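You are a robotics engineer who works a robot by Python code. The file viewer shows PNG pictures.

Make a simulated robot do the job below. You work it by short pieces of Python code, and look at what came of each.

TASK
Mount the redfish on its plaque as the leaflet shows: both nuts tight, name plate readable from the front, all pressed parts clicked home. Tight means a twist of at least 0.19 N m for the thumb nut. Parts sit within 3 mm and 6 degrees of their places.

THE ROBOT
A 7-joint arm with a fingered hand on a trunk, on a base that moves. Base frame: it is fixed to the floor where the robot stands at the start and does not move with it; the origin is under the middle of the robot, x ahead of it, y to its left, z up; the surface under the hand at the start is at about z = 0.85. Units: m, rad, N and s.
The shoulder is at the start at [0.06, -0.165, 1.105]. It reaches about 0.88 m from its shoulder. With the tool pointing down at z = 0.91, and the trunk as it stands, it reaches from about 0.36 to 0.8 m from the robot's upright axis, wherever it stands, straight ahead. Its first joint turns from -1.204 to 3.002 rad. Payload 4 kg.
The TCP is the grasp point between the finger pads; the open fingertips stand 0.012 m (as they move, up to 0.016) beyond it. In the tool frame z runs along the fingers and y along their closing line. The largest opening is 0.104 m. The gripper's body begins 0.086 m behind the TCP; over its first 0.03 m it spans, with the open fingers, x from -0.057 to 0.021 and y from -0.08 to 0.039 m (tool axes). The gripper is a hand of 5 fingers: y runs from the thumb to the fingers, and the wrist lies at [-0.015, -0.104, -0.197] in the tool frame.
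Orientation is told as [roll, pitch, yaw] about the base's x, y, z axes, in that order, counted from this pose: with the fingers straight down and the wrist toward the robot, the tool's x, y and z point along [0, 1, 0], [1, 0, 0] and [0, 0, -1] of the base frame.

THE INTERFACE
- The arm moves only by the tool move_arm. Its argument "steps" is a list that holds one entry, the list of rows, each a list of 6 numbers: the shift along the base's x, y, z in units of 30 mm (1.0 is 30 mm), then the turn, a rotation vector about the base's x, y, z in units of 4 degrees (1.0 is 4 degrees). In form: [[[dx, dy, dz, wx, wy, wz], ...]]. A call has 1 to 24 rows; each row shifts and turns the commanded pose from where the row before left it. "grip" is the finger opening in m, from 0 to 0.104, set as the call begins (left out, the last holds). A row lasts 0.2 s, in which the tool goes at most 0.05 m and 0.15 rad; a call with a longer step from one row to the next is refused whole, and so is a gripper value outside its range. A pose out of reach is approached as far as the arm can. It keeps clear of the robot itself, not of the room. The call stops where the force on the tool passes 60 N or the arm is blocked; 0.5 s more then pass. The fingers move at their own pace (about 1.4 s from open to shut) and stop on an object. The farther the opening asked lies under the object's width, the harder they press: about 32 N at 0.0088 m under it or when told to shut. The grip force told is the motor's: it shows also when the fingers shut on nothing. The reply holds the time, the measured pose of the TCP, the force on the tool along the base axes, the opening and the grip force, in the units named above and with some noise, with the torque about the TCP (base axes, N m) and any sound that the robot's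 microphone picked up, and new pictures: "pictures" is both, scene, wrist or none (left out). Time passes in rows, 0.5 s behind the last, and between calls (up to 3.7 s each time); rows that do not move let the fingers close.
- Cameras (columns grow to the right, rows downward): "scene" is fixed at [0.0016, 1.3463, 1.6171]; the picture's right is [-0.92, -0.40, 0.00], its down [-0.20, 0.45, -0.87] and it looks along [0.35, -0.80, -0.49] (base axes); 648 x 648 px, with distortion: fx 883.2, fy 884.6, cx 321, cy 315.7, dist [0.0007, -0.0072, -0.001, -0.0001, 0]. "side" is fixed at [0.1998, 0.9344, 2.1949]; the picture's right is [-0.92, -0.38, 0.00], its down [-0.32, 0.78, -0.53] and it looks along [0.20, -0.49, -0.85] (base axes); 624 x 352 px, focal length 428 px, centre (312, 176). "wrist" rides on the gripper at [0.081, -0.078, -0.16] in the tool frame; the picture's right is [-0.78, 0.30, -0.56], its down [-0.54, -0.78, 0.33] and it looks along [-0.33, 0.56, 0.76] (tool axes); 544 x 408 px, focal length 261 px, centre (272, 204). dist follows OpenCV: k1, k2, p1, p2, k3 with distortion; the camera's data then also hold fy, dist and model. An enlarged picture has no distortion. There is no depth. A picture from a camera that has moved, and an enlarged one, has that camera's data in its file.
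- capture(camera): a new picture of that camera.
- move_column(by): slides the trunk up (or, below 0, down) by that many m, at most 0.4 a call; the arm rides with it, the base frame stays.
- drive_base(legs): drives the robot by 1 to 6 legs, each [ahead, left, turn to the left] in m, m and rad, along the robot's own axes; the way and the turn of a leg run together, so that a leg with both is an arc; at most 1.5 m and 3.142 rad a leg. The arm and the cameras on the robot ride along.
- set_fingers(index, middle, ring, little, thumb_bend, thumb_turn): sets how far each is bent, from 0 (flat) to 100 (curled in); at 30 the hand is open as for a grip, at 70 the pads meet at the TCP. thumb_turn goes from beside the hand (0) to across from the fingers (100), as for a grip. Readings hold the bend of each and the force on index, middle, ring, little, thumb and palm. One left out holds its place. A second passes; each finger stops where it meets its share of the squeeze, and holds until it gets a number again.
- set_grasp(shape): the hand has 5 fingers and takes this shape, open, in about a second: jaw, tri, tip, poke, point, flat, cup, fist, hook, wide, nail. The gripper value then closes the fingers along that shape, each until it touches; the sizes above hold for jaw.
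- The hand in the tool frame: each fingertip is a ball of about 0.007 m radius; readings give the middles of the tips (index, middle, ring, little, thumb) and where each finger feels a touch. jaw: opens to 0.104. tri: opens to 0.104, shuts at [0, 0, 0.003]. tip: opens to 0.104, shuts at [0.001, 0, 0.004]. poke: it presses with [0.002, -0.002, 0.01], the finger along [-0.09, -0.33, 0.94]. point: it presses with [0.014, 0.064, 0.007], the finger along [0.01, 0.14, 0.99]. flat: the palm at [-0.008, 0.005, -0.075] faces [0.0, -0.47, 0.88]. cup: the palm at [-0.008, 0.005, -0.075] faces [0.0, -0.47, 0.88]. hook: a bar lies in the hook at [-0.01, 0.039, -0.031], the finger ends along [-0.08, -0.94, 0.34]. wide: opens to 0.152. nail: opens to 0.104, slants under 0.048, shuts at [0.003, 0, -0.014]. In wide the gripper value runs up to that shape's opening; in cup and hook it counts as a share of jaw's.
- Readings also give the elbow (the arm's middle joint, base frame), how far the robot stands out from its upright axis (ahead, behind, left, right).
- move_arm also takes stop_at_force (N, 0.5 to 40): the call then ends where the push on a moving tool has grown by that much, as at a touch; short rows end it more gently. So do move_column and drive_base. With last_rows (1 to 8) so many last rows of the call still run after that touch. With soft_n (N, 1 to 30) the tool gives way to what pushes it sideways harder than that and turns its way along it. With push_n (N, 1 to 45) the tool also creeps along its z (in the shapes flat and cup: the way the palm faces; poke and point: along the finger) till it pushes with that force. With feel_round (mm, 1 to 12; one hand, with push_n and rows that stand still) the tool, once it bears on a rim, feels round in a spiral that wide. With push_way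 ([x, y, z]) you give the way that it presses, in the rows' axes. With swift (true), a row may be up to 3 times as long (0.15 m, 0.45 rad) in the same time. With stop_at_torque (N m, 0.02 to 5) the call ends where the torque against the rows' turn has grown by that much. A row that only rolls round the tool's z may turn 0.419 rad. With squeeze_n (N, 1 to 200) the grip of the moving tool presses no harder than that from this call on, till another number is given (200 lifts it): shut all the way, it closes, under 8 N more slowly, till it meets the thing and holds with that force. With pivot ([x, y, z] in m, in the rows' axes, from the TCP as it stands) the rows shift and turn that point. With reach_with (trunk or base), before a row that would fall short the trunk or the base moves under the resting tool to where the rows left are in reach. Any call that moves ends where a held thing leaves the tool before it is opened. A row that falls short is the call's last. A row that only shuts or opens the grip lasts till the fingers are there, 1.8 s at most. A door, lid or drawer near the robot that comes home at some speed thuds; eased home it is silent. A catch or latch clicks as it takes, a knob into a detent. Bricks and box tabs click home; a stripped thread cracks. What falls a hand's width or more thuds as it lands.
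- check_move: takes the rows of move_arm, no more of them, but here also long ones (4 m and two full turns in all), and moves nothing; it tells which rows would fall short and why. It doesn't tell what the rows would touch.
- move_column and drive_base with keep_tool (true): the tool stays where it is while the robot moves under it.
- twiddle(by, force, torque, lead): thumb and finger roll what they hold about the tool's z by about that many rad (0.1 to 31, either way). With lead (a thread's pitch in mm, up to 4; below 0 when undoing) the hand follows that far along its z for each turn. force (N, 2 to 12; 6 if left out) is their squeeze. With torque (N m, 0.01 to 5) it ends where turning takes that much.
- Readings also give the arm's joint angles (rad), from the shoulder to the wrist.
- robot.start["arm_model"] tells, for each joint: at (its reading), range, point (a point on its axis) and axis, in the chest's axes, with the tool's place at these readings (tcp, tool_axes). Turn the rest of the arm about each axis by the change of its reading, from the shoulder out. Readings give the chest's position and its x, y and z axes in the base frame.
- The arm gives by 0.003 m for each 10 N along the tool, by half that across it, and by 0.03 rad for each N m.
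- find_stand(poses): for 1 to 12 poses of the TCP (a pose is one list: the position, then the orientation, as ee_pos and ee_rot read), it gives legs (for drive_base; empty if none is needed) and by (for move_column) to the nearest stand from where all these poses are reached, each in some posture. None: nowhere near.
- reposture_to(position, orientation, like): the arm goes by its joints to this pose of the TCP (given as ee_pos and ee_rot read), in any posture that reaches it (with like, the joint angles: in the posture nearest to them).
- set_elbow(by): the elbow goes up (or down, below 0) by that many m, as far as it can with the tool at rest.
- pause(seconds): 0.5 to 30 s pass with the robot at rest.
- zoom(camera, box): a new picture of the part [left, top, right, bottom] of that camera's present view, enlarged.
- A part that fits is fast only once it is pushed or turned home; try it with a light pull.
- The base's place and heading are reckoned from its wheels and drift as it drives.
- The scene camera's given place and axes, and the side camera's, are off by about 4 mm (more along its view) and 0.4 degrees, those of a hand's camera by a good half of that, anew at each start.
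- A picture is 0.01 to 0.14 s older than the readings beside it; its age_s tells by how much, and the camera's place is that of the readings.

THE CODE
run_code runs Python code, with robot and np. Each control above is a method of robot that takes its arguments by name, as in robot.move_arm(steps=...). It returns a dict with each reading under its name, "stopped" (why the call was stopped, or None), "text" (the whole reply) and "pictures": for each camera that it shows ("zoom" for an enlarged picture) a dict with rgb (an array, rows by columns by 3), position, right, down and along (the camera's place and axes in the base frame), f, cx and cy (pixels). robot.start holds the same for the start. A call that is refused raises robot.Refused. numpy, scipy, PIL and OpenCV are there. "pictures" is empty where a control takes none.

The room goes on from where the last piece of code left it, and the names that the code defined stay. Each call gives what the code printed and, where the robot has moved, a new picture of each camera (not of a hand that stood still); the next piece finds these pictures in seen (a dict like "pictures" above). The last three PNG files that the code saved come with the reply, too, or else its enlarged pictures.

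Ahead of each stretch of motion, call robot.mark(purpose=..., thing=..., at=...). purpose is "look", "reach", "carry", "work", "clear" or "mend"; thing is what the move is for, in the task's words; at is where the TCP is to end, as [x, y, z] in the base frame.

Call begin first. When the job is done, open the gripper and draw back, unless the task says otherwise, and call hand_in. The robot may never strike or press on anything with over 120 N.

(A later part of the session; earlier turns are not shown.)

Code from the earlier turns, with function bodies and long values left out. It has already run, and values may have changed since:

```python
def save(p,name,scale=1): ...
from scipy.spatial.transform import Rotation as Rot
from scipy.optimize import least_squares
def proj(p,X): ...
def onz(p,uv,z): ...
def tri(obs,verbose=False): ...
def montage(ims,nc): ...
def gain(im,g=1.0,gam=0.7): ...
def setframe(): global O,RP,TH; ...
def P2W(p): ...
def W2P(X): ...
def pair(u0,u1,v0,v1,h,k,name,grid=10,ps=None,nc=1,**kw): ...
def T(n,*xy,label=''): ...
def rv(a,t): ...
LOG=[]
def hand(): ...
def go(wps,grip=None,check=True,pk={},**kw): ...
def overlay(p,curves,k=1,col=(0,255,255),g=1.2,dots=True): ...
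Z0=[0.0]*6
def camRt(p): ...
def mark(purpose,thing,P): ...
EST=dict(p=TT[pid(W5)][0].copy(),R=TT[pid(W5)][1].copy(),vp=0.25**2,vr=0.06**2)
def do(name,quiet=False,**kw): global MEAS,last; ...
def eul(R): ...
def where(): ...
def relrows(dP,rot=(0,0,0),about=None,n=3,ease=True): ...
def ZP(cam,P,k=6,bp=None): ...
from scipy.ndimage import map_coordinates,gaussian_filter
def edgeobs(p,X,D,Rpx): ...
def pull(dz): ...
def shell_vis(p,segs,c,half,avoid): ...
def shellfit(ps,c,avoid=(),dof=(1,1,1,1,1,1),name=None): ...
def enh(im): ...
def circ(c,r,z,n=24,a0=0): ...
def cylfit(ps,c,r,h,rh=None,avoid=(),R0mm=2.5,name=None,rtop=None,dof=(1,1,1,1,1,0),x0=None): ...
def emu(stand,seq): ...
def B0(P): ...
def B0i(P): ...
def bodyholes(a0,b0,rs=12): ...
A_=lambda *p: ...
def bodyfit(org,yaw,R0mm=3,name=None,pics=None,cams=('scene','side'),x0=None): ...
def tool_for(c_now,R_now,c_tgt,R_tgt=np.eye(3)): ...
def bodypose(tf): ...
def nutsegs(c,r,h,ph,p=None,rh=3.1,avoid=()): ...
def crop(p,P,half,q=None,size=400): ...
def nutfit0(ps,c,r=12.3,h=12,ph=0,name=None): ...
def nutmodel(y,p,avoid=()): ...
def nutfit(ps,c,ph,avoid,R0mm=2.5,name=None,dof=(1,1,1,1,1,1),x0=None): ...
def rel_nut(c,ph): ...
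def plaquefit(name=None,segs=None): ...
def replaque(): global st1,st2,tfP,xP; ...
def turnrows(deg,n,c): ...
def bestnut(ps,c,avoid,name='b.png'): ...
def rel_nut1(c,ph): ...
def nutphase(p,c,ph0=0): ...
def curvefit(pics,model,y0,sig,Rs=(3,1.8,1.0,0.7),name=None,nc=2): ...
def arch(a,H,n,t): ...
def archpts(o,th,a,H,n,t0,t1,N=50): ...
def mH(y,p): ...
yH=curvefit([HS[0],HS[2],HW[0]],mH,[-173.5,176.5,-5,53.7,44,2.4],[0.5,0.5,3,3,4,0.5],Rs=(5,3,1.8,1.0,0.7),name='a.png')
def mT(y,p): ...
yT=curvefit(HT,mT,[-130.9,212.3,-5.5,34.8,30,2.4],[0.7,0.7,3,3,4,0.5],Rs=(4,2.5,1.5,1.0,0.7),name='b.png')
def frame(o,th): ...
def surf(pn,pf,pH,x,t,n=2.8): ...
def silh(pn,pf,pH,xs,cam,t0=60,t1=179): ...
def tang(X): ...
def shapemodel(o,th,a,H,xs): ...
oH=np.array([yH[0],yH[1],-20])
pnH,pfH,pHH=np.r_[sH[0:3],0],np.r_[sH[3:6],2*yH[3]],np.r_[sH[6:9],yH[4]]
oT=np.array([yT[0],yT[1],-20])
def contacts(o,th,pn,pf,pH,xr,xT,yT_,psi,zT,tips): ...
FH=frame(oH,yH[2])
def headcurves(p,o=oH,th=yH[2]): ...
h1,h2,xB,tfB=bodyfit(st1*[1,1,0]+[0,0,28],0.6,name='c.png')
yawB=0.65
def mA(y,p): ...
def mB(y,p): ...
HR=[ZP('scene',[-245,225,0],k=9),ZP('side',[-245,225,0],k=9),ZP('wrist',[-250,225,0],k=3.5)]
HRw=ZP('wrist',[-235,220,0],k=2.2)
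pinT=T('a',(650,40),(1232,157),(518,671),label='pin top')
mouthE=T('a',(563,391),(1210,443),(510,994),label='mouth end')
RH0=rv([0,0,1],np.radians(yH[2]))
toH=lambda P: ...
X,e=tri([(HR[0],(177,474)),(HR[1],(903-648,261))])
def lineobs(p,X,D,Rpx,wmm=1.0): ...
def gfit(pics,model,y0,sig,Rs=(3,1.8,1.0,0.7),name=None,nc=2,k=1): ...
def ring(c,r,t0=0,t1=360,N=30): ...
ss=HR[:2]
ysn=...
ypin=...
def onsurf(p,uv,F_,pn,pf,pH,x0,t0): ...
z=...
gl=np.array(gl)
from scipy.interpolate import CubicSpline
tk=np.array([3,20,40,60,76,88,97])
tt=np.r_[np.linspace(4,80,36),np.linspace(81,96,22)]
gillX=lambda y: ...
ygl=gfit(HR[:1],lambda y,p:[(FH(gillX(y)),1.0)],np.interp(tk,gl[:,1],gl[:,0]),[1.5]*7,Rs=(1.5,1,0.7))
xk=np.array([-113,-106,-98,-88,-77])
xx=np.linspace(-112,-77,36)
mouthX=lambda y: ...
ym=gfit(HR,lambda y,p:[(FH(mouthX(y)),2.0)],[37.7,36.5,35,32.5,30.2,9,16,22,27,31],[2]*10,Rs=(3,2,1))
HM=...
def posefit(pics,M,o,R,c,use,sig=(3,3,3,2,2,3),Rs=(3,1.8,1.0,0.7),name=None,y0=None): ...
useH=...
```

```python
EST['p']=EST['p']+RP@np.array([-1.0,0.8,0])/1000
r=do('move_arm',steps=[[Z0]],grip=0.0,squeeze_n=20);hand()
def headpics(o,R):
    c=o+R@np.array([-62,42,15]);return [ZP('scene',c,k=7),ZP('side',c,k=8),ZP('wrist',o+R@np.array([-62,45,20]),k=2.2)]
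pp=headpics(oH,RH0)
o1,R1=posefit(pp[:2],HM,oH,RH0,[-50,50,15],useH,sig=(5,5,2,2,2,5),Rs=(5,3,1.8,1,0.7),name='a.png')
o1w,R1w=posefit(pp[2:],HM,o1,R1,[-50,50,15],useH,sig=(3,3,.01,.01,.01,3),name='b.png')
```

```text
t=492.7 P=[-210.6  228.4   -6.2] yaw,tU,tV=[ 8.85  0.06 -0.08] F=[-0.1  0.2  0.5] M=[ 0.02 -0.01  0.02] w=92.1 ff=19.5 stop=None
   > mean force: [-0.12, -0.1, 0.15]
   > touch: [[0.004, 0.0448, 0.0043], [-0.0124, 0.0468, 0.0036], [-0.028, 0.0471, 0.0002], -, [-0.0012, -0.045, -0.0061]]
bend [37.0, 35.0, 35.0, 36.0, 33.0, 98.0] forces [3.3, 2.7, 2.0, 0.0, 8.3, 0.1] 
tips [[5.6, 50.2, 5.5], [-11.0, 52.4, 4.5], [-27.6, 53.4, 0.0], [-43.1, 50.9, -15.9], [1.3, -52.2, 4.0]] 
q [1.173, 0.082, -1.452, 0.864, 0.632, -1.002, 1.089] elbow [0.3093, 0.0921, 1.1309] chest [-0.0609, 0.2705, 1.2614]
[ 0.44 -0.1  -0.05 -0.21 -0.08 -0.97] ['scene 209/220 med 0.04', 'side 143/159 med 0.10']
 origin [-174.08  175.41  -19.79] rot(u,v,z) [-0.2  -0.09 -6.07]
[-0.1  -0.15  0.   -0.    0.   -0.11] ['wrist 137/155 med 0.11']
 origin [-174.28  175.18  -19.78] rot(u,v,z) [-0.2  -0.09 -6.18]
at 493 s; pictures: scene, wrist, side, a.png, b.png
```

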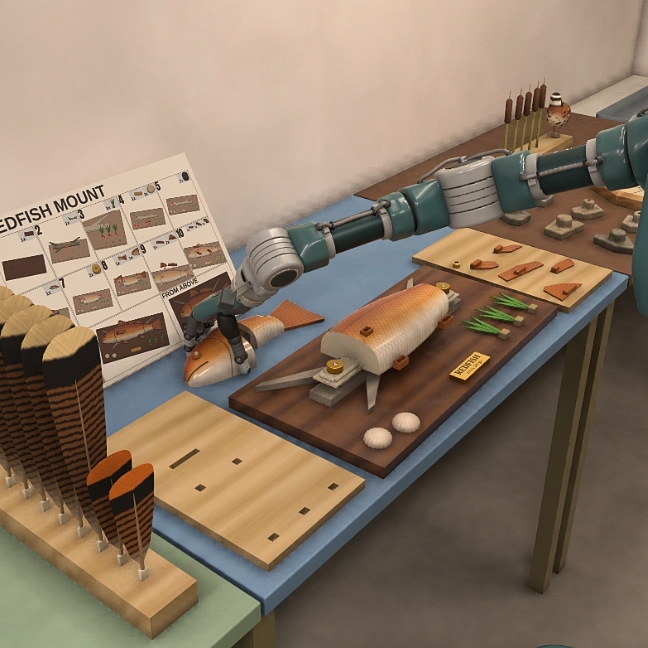

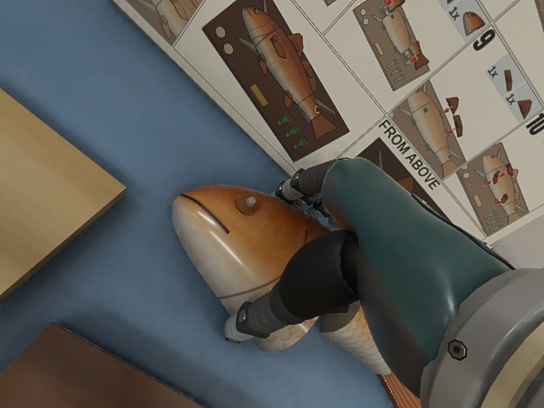

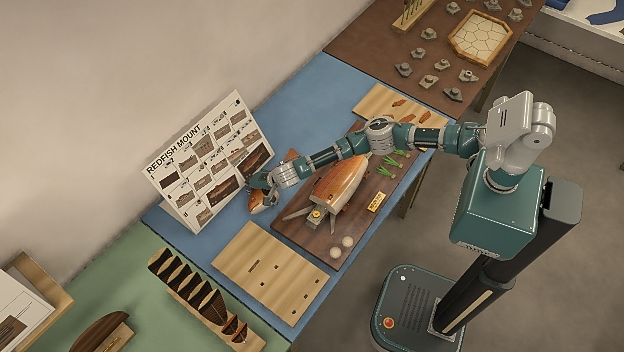

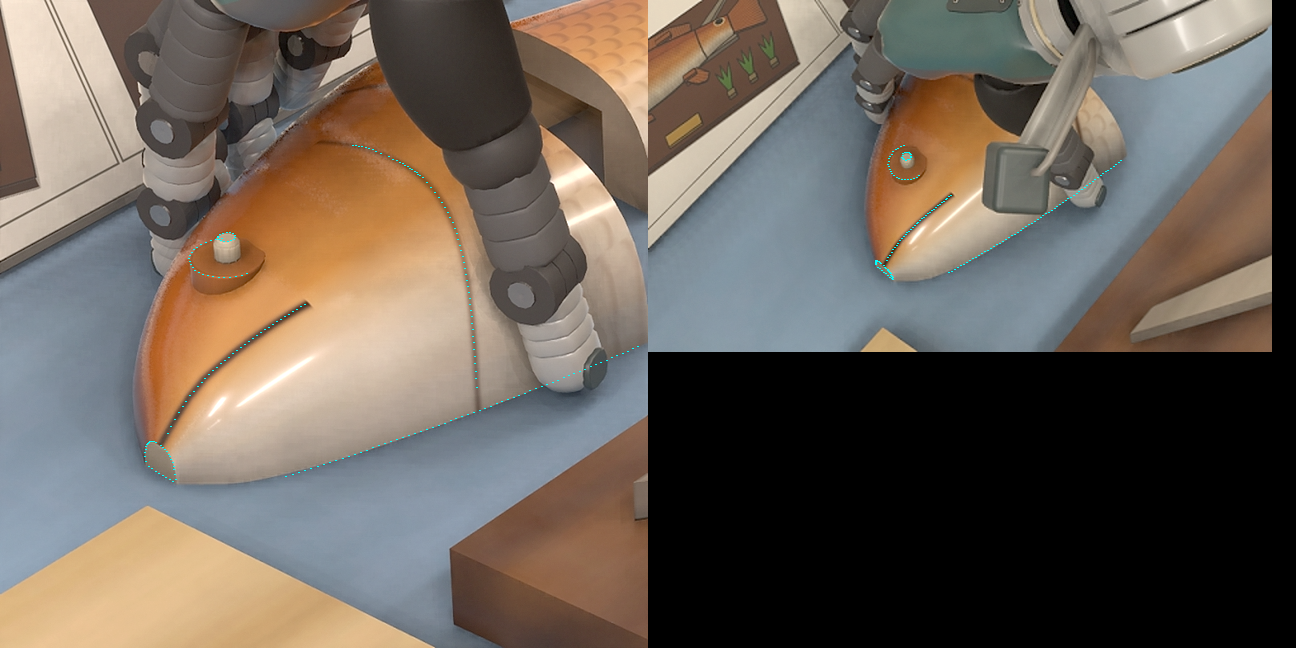

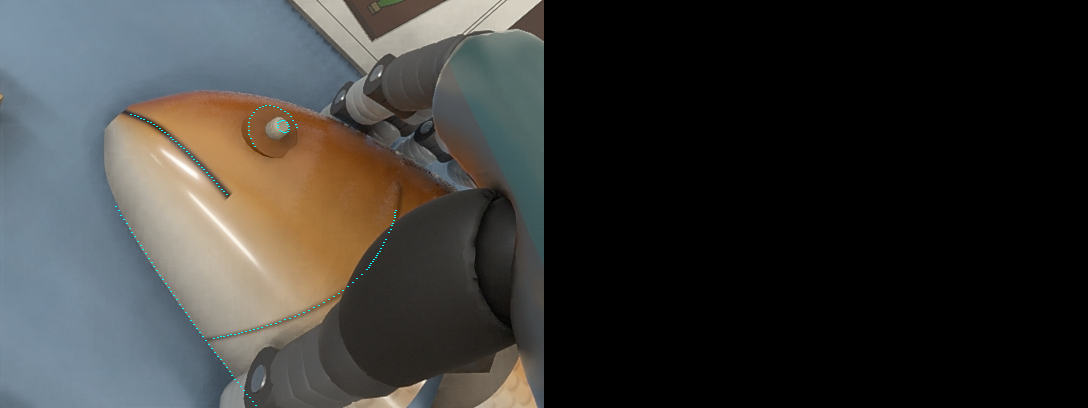

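```python
RB=rv([0,0,1],np.radians(yawB))
R1c=rv([0,0,1],np.radians(-6.0));o1c=np.array([-174.05,175.5,-20.0])
oHt=tfB([42.9-0.8,3.09-54.38,4.0]);print('final origin',oHt)
Ph,Rh=tool_for(o1c,R1c,tfB([42.9-4.0,3.09-54.38,29.0]),RB);print(Ph,eul(Rh))
mark('carry','head',Ph+[3,0,-25])
P,_=where()
r=go([(P[0],P[1],95,EST['R']),(Ph[0]-6,Ph[1],Ph[2]+26,Rh),(Ph[0],Ph[1],Ph[2],Rh)],pk=dict(rad=[60,18],vmax=36,acc=11));hand()
oe=tfB([42.9-4.0,3.09-54.38,29.0])
pp=headpics(oe,RB)
o2,R2=posefit(pp[:2],HM,oe,RB,[-50,50,15],useH,sig=(5,5,3,3,3,4),Rs=(5,3,1.8,1,0.7),name='a.png')
o2w,R2w=posefit(pp[2:],HM,o2,R2,[-50,50,15],useH,sig=(3,3,.01,.01,.01,3))
```

```text
final origin [-135.7117  -35.4354   31.8802]
[-181.3428   12.8      70.6495] [15.4957  0.0664 -0.0705]
13 rows
t=495.7 P=[-180.3   13.5   70.4] yaw,tU,tV=[15.84  0.02 -0.07] F=[-0.9 -0.5 -0.8] M=[ 0.03 -0.    0.01] w=91.1 ff=19.5 stop=None
   > touch: [[0.0056, 0.0431, 0.0049], [-0.011, 0.0457, 0.0046], [-0.0268, 0.0456, 0.0012], [-0.0423, 0.0428, -0.0118], [-0.0005, -0.0459, -0.0039]]
bend [38.0, 37.0, 36.0, 40.0, 33.0, 98.0] forces [8.1, 5.4, 3.7, 0.6, 17.7, 0.1] 
tips [[6.1, 48.0, 5.1], [-10.4, 50.1, 3.1], [-26.4, 51.1, -0.5], [-42.1, 47.5, -14.3], [1.3, -52.2, 4.0]] 
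q [1.168, 0.393, -1.511, 1.92, 0.545, -1.532, 1.457] elbow [0.2897, -0.0034, 1.1347] chest [-0.0605, 0.2688, 1.2609]
[ 1.44  0.36  0.41 -1.15  0.17  0.93] ['scene 196/214 med 0.07', 'side 134/150 med 0.09']
 origin [-136.71  -34.57   58.13] rot(u,v,z) [-1.15  0.18  1.58]
[-0.56 -1.08  0.   -0.   -0.   -0.07] ['wrist 131/145 med 0.07']
 origin [-137.33  -35.71   58.13] rot(u,v,z) [-1.15  0.18  1.52]
at 496 s; pictures: scene, wrist, side, a.png
```

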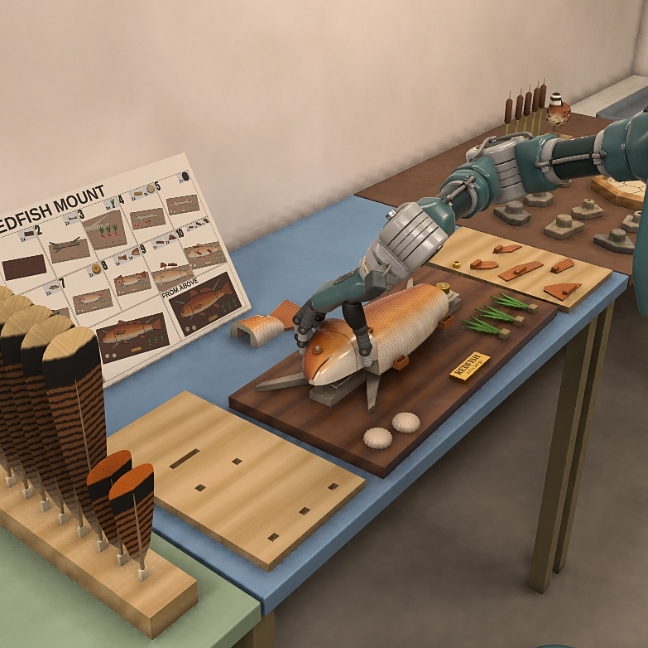

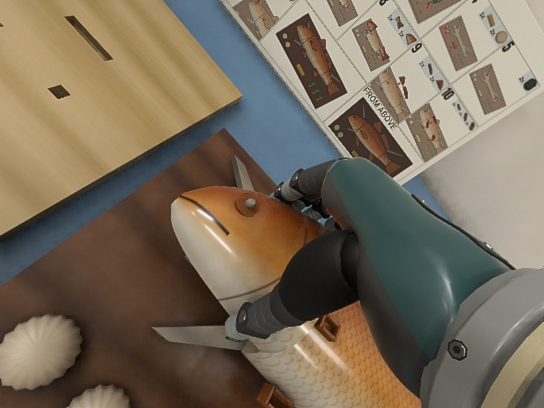

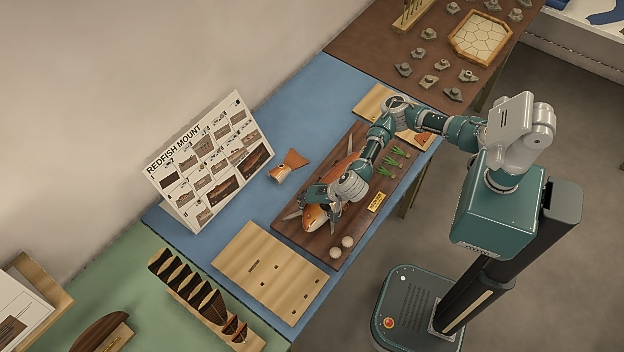

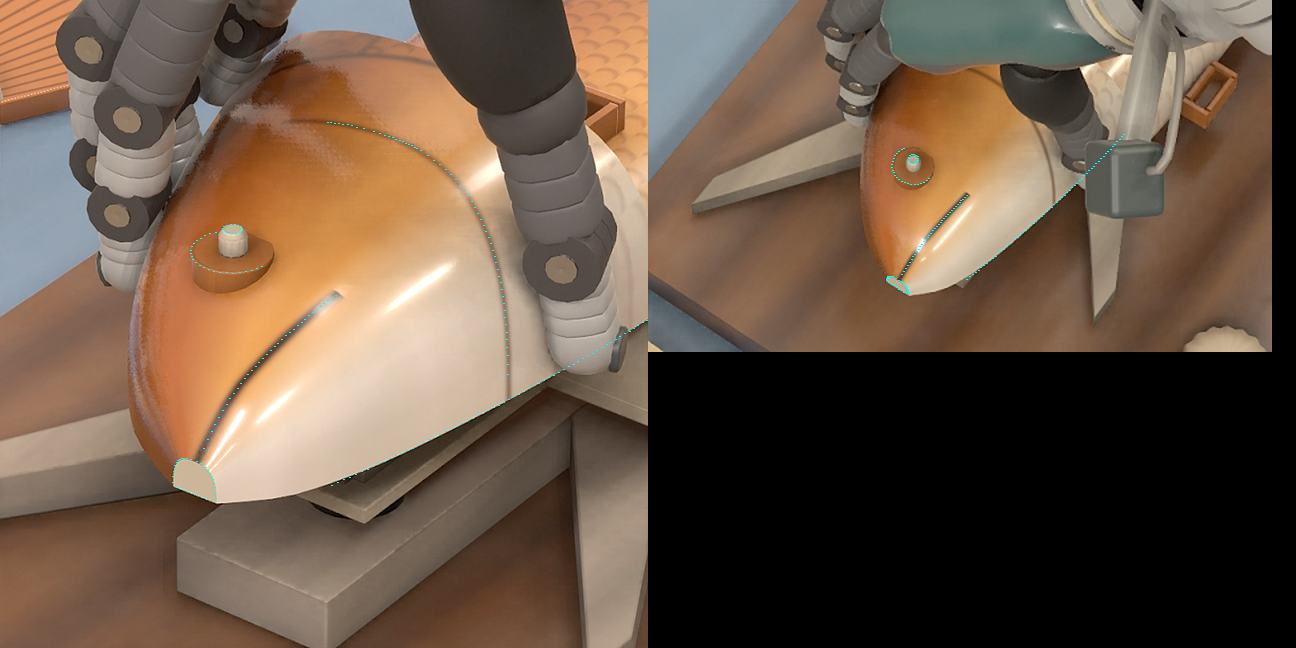

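```python
HM['arch1']=(archpts([0,yH[3],0],0,yH[3],yH[4],2.8,1,45,N=30)[0],0)
HM['arch2']=(archpts([0,yH[3],0],0,yH[3],yH[4],2.8,108,150,N=30)[0],0)
HM['near2']=(surf(pnH,pfH,pHH,np.r_[np.arange(-80,-42,1.5)],0.0),0)
HM['near3']=(surf(pnH,pfH,pHH,np.r_[np.arange(-20,-1,1.0)],0.0),0)
u2={'scene':['near2','near3','snout','snoutb','pin','seat','gill','mouth','arch1','arch2'],'side':['near2','snout','snoutb','pin','seat','mouth','gill'],'wrist':['near2','pin','seat','mouth','gill']}
c=o2+R2@np.array([-45,45,20]);p3=[ZP('scene',c,k=6),pp[1]]
o3,R3=posefit(p3,HM,o2,R2,[-50,50,15],u2,sig=(3,3,3,2,2,3),Rs=(1.8,1,0.7),name='a.png')
o4,R4=posefit(pp[2:],HM,o3,R3,[-50,50,15],u2,sig=(3,3,3,2,2,3),Rs=(1.8,1,0.7),name='b.png')
for o_,R_ in[(o2,R2),(o3,R3),(o4,R4)]:
    print([np.round((o_+R_@np.array(q)-tfB([0,0,0]))@RB,2) for q in([0,0,0],[0,108.76,0],[0,51.3,0],[-60,51.3,0])])
```

```text
[-0.05  0.01  0.32  0.42 -0.28  0.02] ['scene 234/257 med 0.08', 'side 140/160 med 0.09']
 origin [-136.67  -34.43   58.35] rot(u,v,z) [-0.74 -0.11  1.6 ]
[-0.47 -1.26  0.08 -0.55 -0.17 -0.24] ['wrist 121/131 med 0.08']
 origin [-137.3   -36.04   59.05] rot(u,v,z) [-1.29 -0.27  1.37]
[array([ 41.11, -50.42,  30.25]), array([39.33, 58.31, 28.06]), array([40.27,  0.86, 29.22]), array([-19.72,  -0.11,  29.42])]
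[array([ 41.15, -50.28,  30.47]), array([39.34, 58.45, 29.06]), array([40.3 ,  1.01, 29.8 ]), array([-19.7 ,   0.01,  29.7 ])]
[array([ 40.5 , -51.88,  31.16]), array([39.15, 56.84, 28.71]), array([39.86, -0.6 , 30.01]), array([-20.13,  -1.35,  29.74])]
at 496 s; pictures: a.png, b.png
```

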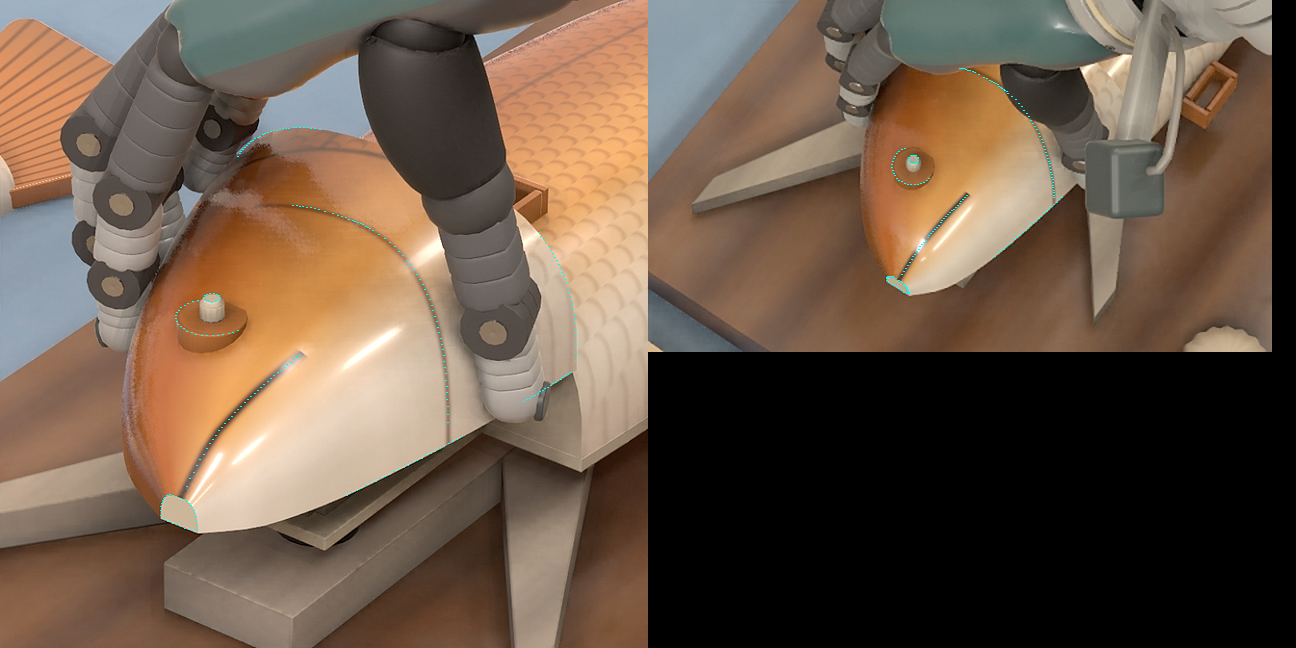

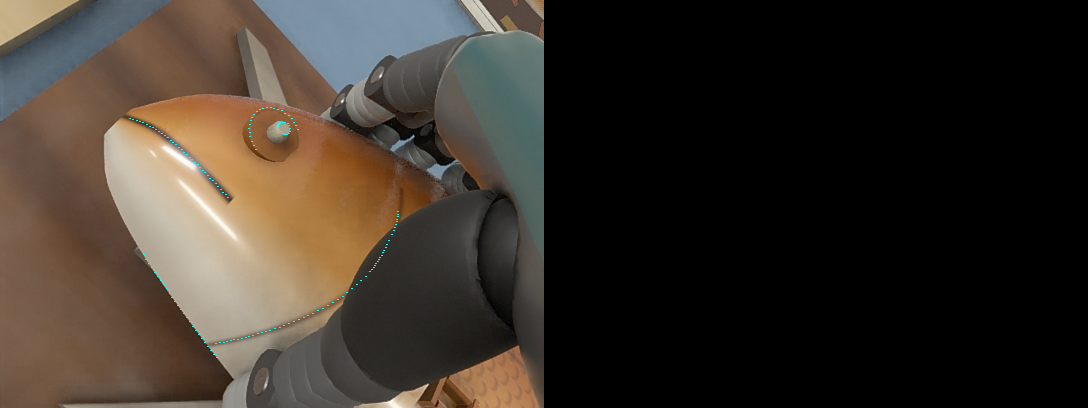

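```python
def lower(cnow,ctgt,rot,first,total,step=1.3,n1=3):
    """held point cnow -> above ctgt within the first mm of the descent, then on down"""
    d=np.array(ctgt,float)-cnow
    rows=relrows([d[0],d[1],-first],rot=rot,about=cnow,n=n1,ease=False)
    n=int(np.ceil((total-first)/step))
    return rows+relrows([0,0,-(total-first)],n=n,ease=False)
cn=o3+R3@np.array([-25,51.3,0]);ct=tfB([42.0-25,0,4.0]);print(cn,ct)
mark('work','head',where()[0]+ct-cn)
rows=lower(cn,ct,(0.6,0.1,-0.95),16,cn[2]-ct[2]+1.5,step=1.4,n1=4)
r=do('move_arm',steps=[rows],stop_at_force=10);hand()
oe=tfB([42.0,3.09-54.38,4.0]);c=oe+RB@np.array([-45,45,20]);p3=[ZP('scene',c,k=6),ZP('side',c,k=8)]
def headrep(o_,R_): print([np.round((o_+R_@np.array(q)-tfB([0,0,0]))@RB,2) for q in([0,0,0],[0,108.76,0],[0,51.3,0],[-60,51.3,0])])
o5,R5=posefit(p3,HM,oe,RB,[-50,50,15],u2,sig=(3,3,4,2,2,3),Rs=(4,2.5,1.5,1,0.7),name='a.png');headrep(o5,R5)
```

```text
[-163.0953   16.1409   57.6419] [-161.3887   15.5681   31.8841]
t=499.0 P=[-178.2   13.6   49.4] yaw,tU,tV=[15.08  0.82  0.17] F=[-1.3 -0.3  0.8] M=[0.   0.03 0.07] w=88.3 ff=20.1 stop=stopped in row 13: the force on the tool changed by as much as was asked; the commanded pose now lies on the row's line, as far along as the tool got
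   > touch: [[0.0048, 0.0419, 0.0051], [-0.0105, 0.0436, 0.0049], [-0.0281, 0.0452, 0.0011], [-0.0419, 0.0412, -0.0108], [0.0002, -0.0477, 0.0043]]
   > stopped in row 13: the force on the tool changed by as much as was asked; the commanded pose now lies on the row's line, as far along as the tool got
bend [40.0, 38.0, 38.0, 42.0, 35.0, 98.0] forces [7.2, 4.8, 2.8, 0.4, 14.3, 0.0] 
tips [[5.5, 44.8, 5.2], [-10.2, 47.7, 3.7], [-27.0, 49.5, -0.1], [-41.7, 46.2, -13.6], [0.8, -51.0, 4.0]] 
q [1.126, 0.391, -1.532, 1.901, 0.48, -1.511, 1.48] elbow [0.2829, -0.0079, 1.1233] chest [-0.0606, 0.2691, 1.2608]
[ 0.06 -0.34  3.95 -0.6   1.55  0.07] ['scene 220/255 med 0.08', 'side 148/157 med 0.10']
 origin [-136.11  -35.88   34.98] rot(u,v,z) [-0.59  1.56  0.72]
[array([ 41.69, -51.73,   7.1 ]), array([41.55, 57.02,  6.  ]), array([41.62, -0.44,  6.58]), array([-18.35,  -0.5 ,   8.21])]
at 499 s; pictures: scene, wrist, side, a.png
```

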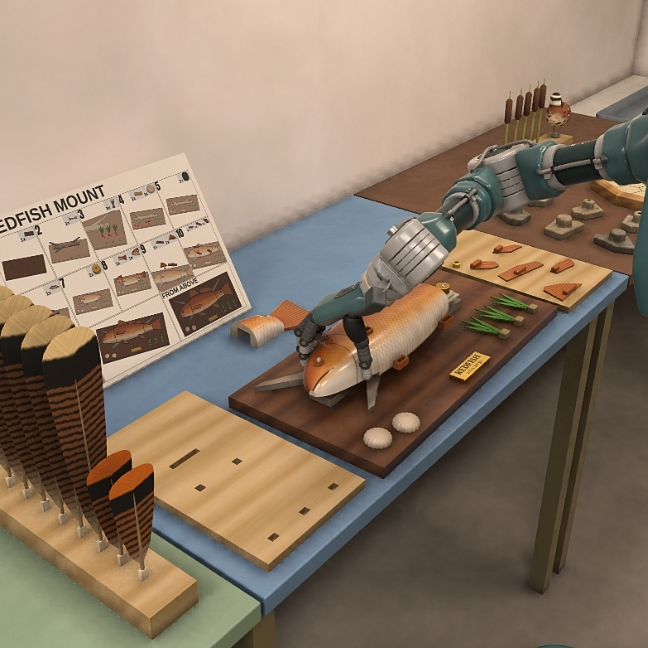

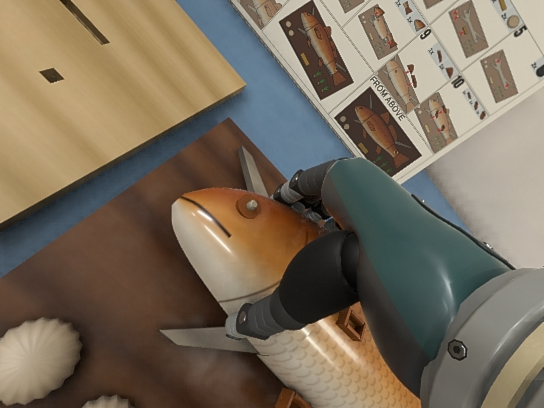

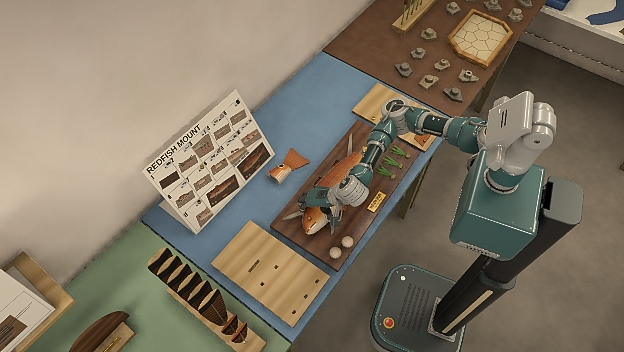

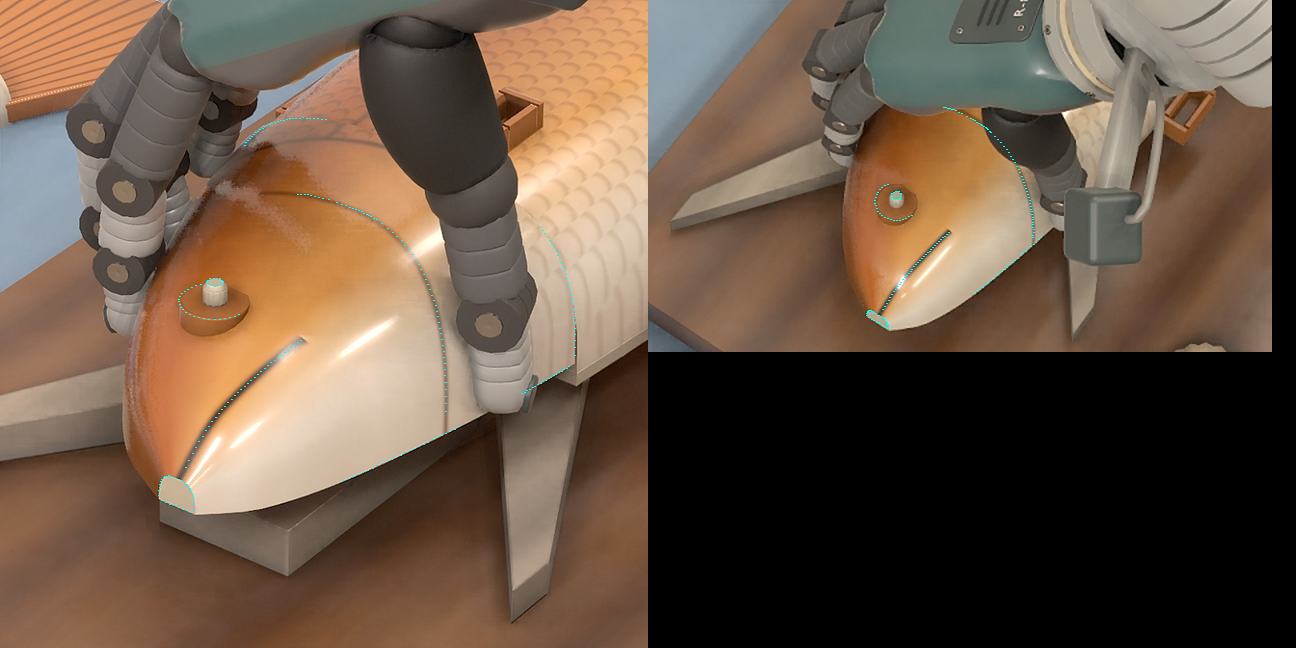

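```python
print(LOG[-1][2]['ft_force'])
rows=relrows([-0.3,0.2,-9],rot=(0.2,-0.6,0),about=o5+R5@np.array([-25,51.3,0]),n=9,ease=False)
r=do('move_arm',steps=[rows],stop_at_force=22);hand()
p3=[ZP('scene',c,k=6),ZP('side',c,k=8)]
o5,R5=posefit(p3,HM,oe,RB,[-50,50,15],u2,sig=(3,3,4,2,2,3),Rs=(4,2.5,1.5,1,0.7),name='a.png');headrep(o5,R5)
```

```text
[0.0, 1.3, 0.8]
t=501.3 P=[-180.1   14.2   46.5] yaw,tU,tV=[14.65  1.22 -0.18] F=[-0.7 -0.2 14.3] M=[ 0.06 -0.05  0.04] w=87.8 ff=19.9 stop=None
   > touch: [[0.0049, 0.0423, 0.0055], [-0.0112, 0.0443, 0.0041], [-0.0266, 0.0444, 0.0016], [-0.0421, 0.0423, -0.0109], [-0.0008, -0.0471, 0.003]]
bend [40.0, 39.0, 38.0, 42.0, 35.0, 98.0] forces [6.5, 5.2, 3.2, 1.5, 15.2, 0.1] 
tips [[5.5, 44.8, 5.2], [-10.2, 47.7, 3.7], [-27.0, 49.5, -0.1], [-43.6, 45.7, -13.7], [-0.3, -50.6, 4.1]] 
q [1.119, 0.38, -1.536, 1.887, 0.468, -1.517, 1.482] elbow [0.2833, -0.0035, 1.1208] chest [-0.0642, 0.2696, 1.2603]
[ 0.01 -0.43  2.71 -0.37  1.6  -0.  ] ['scene 232/257 med 0.08', 'side 145/155 med 0.09']
 origin [-136.24  -35.97   33.51] rot(u,v,z) [-0.36  1.6   0.65]
[array([ 41.56, -51.82,   5.63]), array([41.56, 56.94,  4.95]), array([41.56, -0.52,  5.31]), array([-18.42,  -0.52,   6.99])]
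at 501 s; pictures: scene, wrist, side, a.png
```

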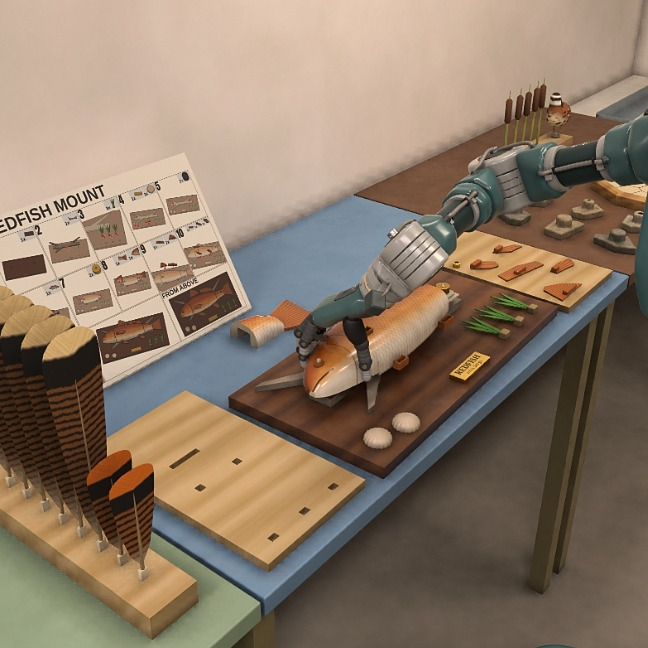

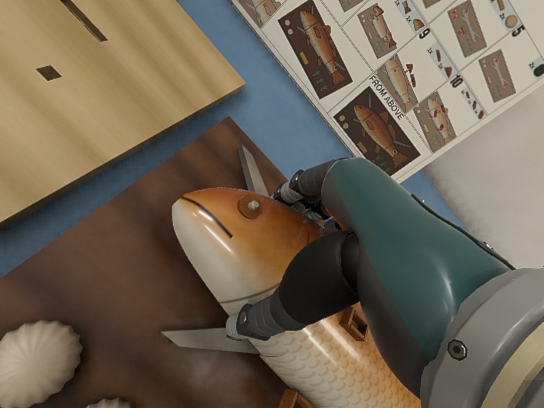

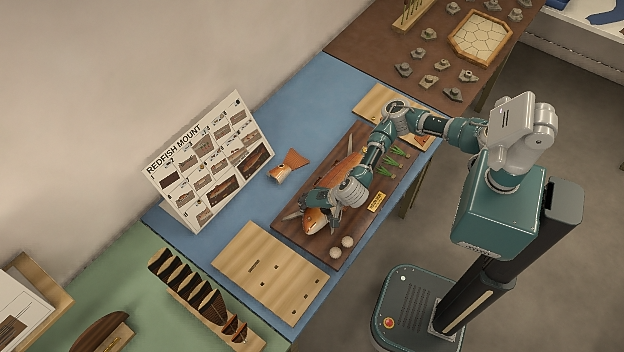

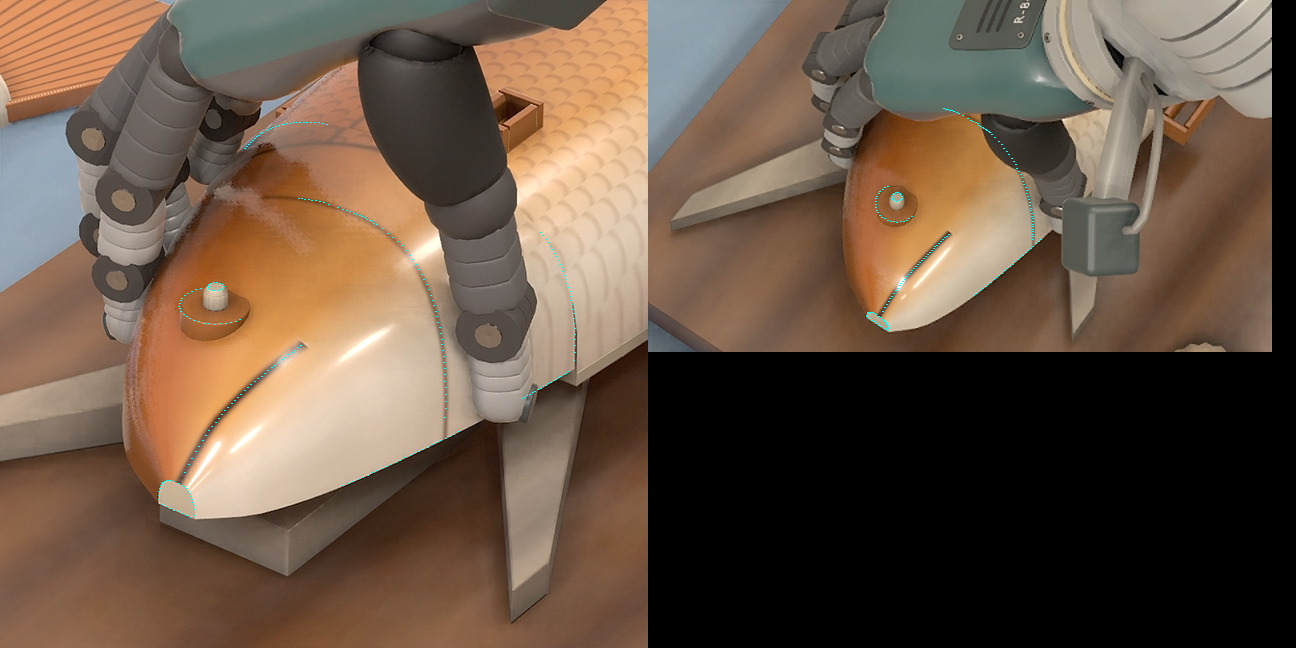

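```python
rows=relrows([0,0.2,-4.5],rot=(0.0,-1.0,0),about=o5+R5@np.array([-25,51.3,0]),n=6,ease=False)
r=do('move_arm',steps=[rows],stop_at_force=16);hand()
p3=[ZP('scene',c,k=6),ZP('side',c,k=8)]
o5,R5=posefit(p3,HM,oe,RB,[-50,50,15],u2,sig=(3,3,4,2,2,3),Rs=(4,2.5,1.5,1,0.7),name='a.png');headrep(o5,R5)
```

```text
t=502.8 P=[-179.6   13.9   43.4] yaw,tU,tV=[14.89  1.51 -1.31] F=[-2.2  0.7 15.1] M=[ 0.03 -0.09  0.07] w=87.5 ff=19.8 stop=None
   > touch: [[0.0051, 0.0423, 0.0052], [-0.0121, 0.0442, 0.0041], [-0.0279, 0.0457, 0.001], [-0.0421, 0.0421, -0.0103], [-0.0008, -0.048, 0.0031]]
   > heard: snap
bend [40.0, 39.0, 38.0, 42.0, 35.0, 98.0] forces [6.9, 5.2, 3.6, 1.5, 15.2, 0.1] 
tips [[5.5, 44.8, 5.2], [-10.2, 47.7, 3.7], [-26.8, 48.4, 1.0], [-43.6, 45.7, -13.7], [1.1, -50.9, 3.8]] 
q [1.121, 0.37, -1.543, 1.876, 0.466, -1.527, 1.471] elbow [0.2861, 0.0005, 1.1208] chest [-0.064, 0.2698, 1.2603]
[-0.25 -0.49 -0.1   0.04 -0.   -0.06] ['scene 248/262 med 0.06', 'side 141/154 med 0.10']
 origin [-136.11  -35.96   31.75] rot(u,v,z) [ 0.04 -0.    0.59]
[array([ 41.69, -51.82,   3.86]), array([41.8 , 56.94,  3.94]), array([41.75, -0.52,  3.9 ]), array([-18.25,  -0.46,   3.9 ])]
at 503 s; pictures: scene, wrist, side, a.png
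```

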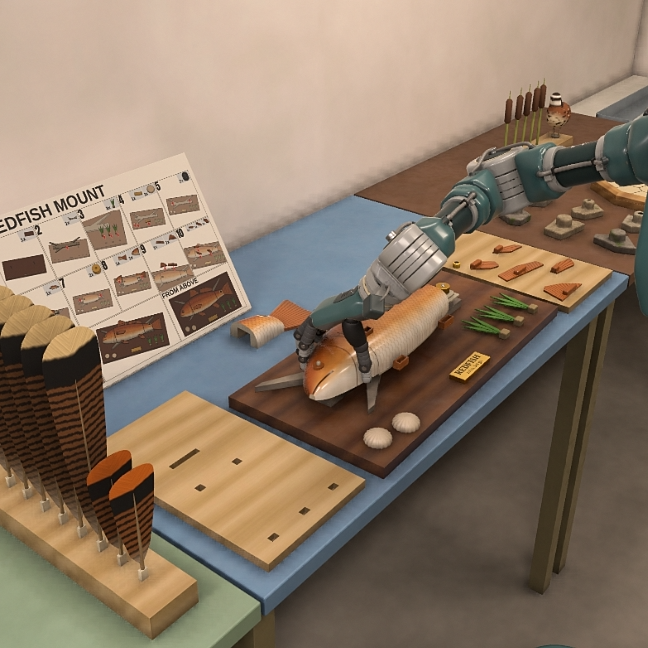

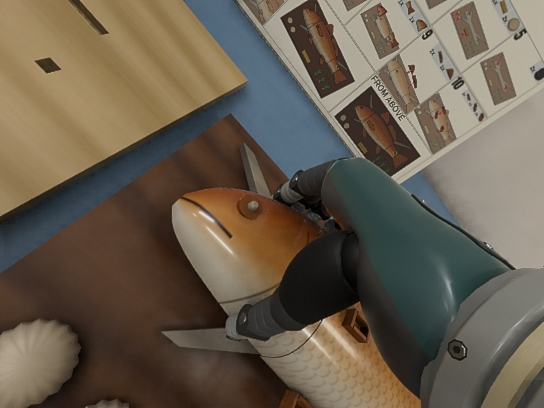

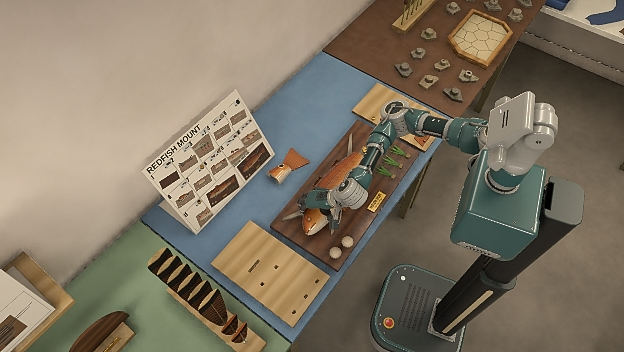

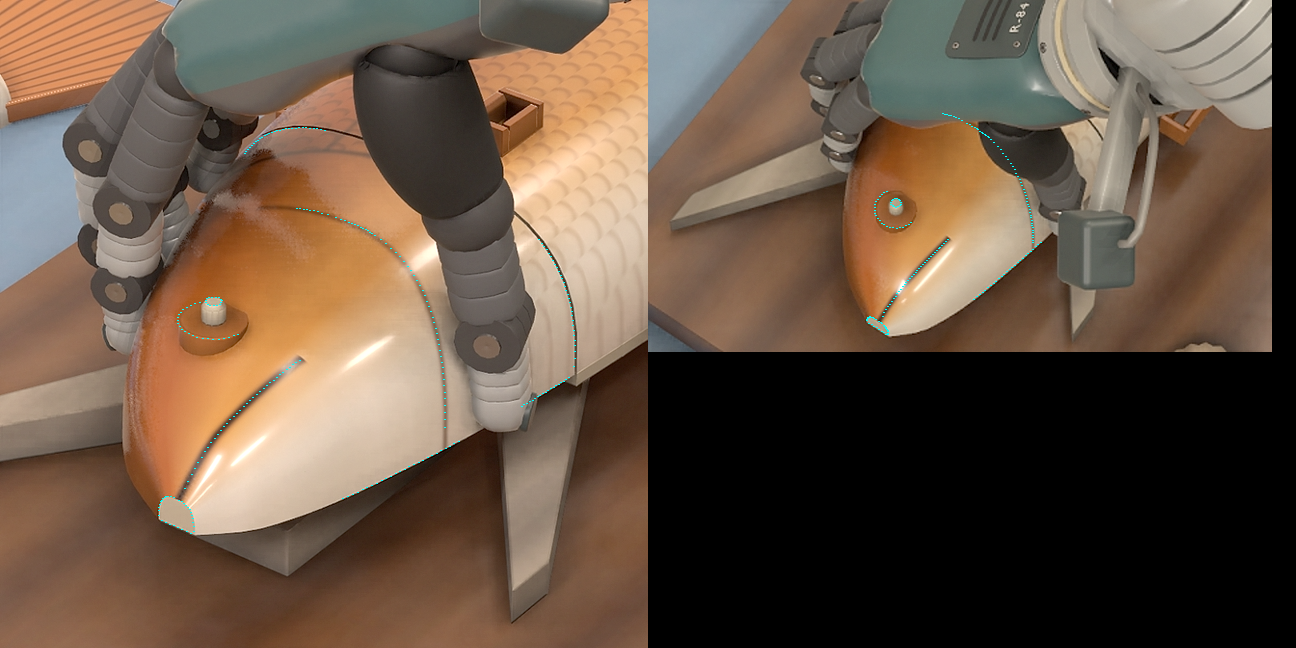

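```python
oHf,RHf=o5,R5
f=pull(7.3);print(f)
p3=[ZP('scene',c,k=6),ZP('side',c,k=8)]
o6,R6=posefit(p3,HM,oHf,RHf,[-50,50,15],u2,sig=(3,3,4,2,2,3),Rs=(3,1.5,1,0.7));headrep(o6,R6)
```

```text
t=503.7 P=[-179.2   14.    44.7] yaw,tU,tV=[14.91  1.23 -1.49] F=[-1.6  1.6  4.3] M=[ 0.07 -0.03  0.07] w=87.5 ff=19.9 stop=None
   > mean force: [1.48, 1.43, 4.6]
   > touch: [[0.0047, 0.0426, 0.0044], [-0.0102, 0.0442, 0.0045], [-0.0277, 0.0449, 0.0006], [-0.0422, 0.041, -0.0105], [-0.0014, -0.0486, 0.0034]]
4.6
[ 0.01  0.    0.   -0.01 -0.02  0.01] ['scene 251/265 med 0.06', 'side 142/153 med 0.10']
 origin [-136.09  -35.96   31.77] rot(u,v,z) [ 0.03 -0.02  0.6 ]
[array([ 41.71, -51.81,   3.89]), array([41.81, 56.95,  3.94]), array([41.76, -0.51,  3.91]), array([-18.24,  -0.46,   3.89])]
at 504 s; pictures: scene, wrist, side, 1363_zoom.png, 1364_zoom.png
```

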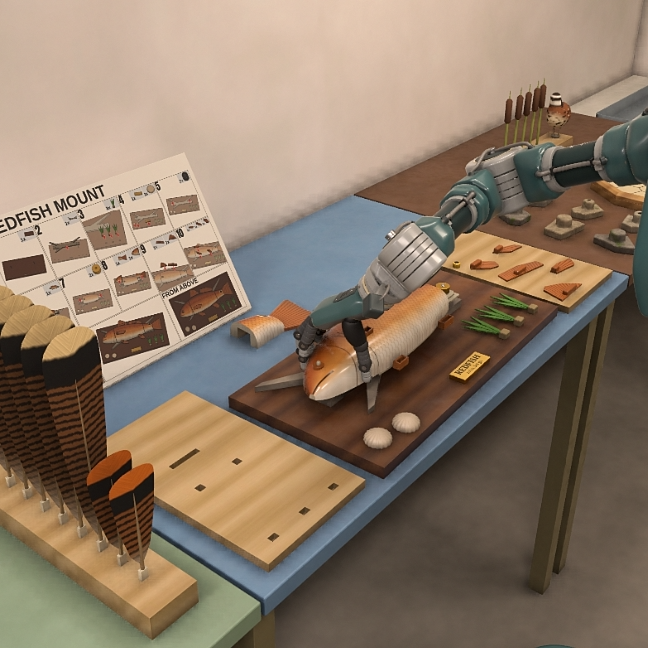

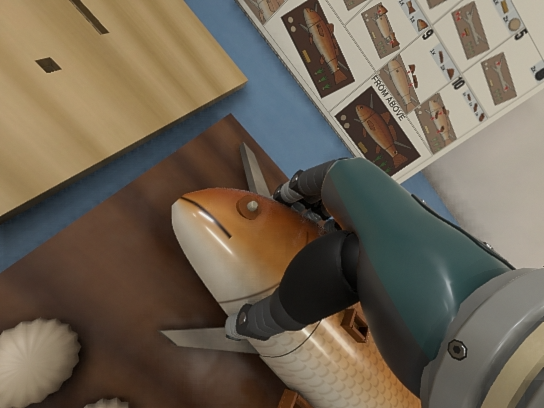

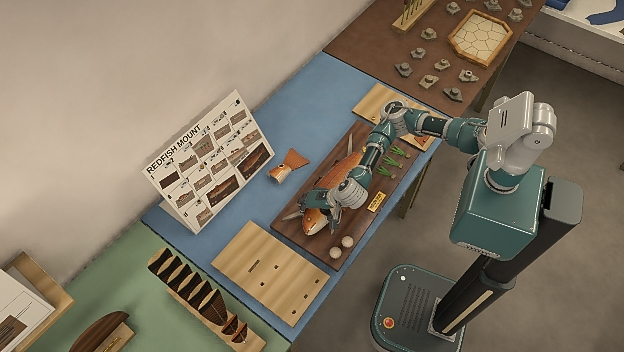

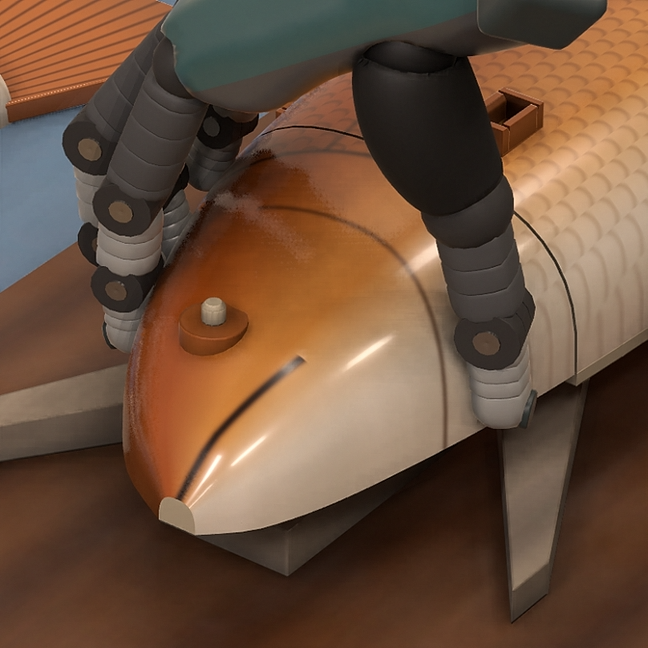

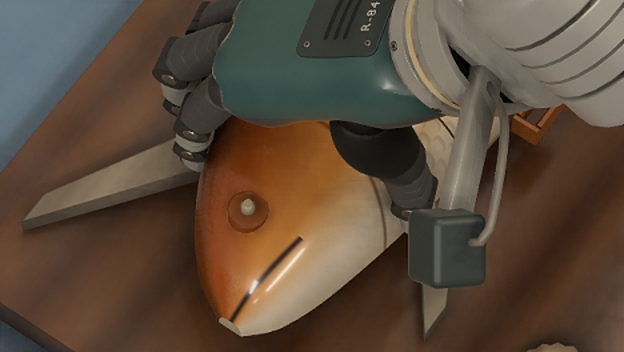

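```python
f=pull(3.3);print(f)
p3=[ZP('scene',c,k=6),ZP('side',c,k=8)]
o6,R6=posefit(p3,HM,oHf,RHf,[-50,50,15],u2,sig=(3,3,4,2,2,3),Rs=(3,1.5,1,0.7));headrep(o6,R6)
FT=frame(oT,yT[2]);RT0=rv([0,0,1],np.radians(yT[2]));toT=lambda P:(np.asarray(P,float)-oT)@RT0
TR=[ZP('scene',FT([60,35,10]),k=6),ZP('side',FT([60,35,10]),k=8)]
pair(-150,30,170,300,-14,4,'a.png',ps=TR,nc=2,grid=20)
save(montage([gain(p['rgb'],1.15,0.75) for p in TR],2),'b.png')
```

```text
t=504.6 P=[-179.    14.4   45.6] yaw,tU,tV=[15.    1.09 -1.56] F=[-3.3  2.6 -2.3] M=[0.09 0.05 0.14] w=87.5 ff=19.9 stop=None
   > mean force: [3.27, 2.6, -0.57]
   > touch: [[0.0063, 0.0414, 0.0054], [-0.0111, 0.0435, 0.0044], [-0.0275, 0.0447, 0.001], [-0.0411, 0.0409, -0.011], [0.0003, -0.0473, 0.0044]]
-0.57
[ 0.01 -0.02  0.02  0.01 -0.02  0.  ] ['scene 248/265 med 0.06', 'side 133/153 med 0.10']
 origin [-136.09  -35.98   31.77] rot(u,v,z) [ 0.05 -0.03  0.59]
[array([ 41.71, -51.83,   3.89]), array([41.81, 56.93,  3.98]), array([41.76, -0.53,  3.93]), array([-18.24,  -0.47,   3.91])]
at 505 s; pictures: scene, wrist, side, a.png, b.png
```

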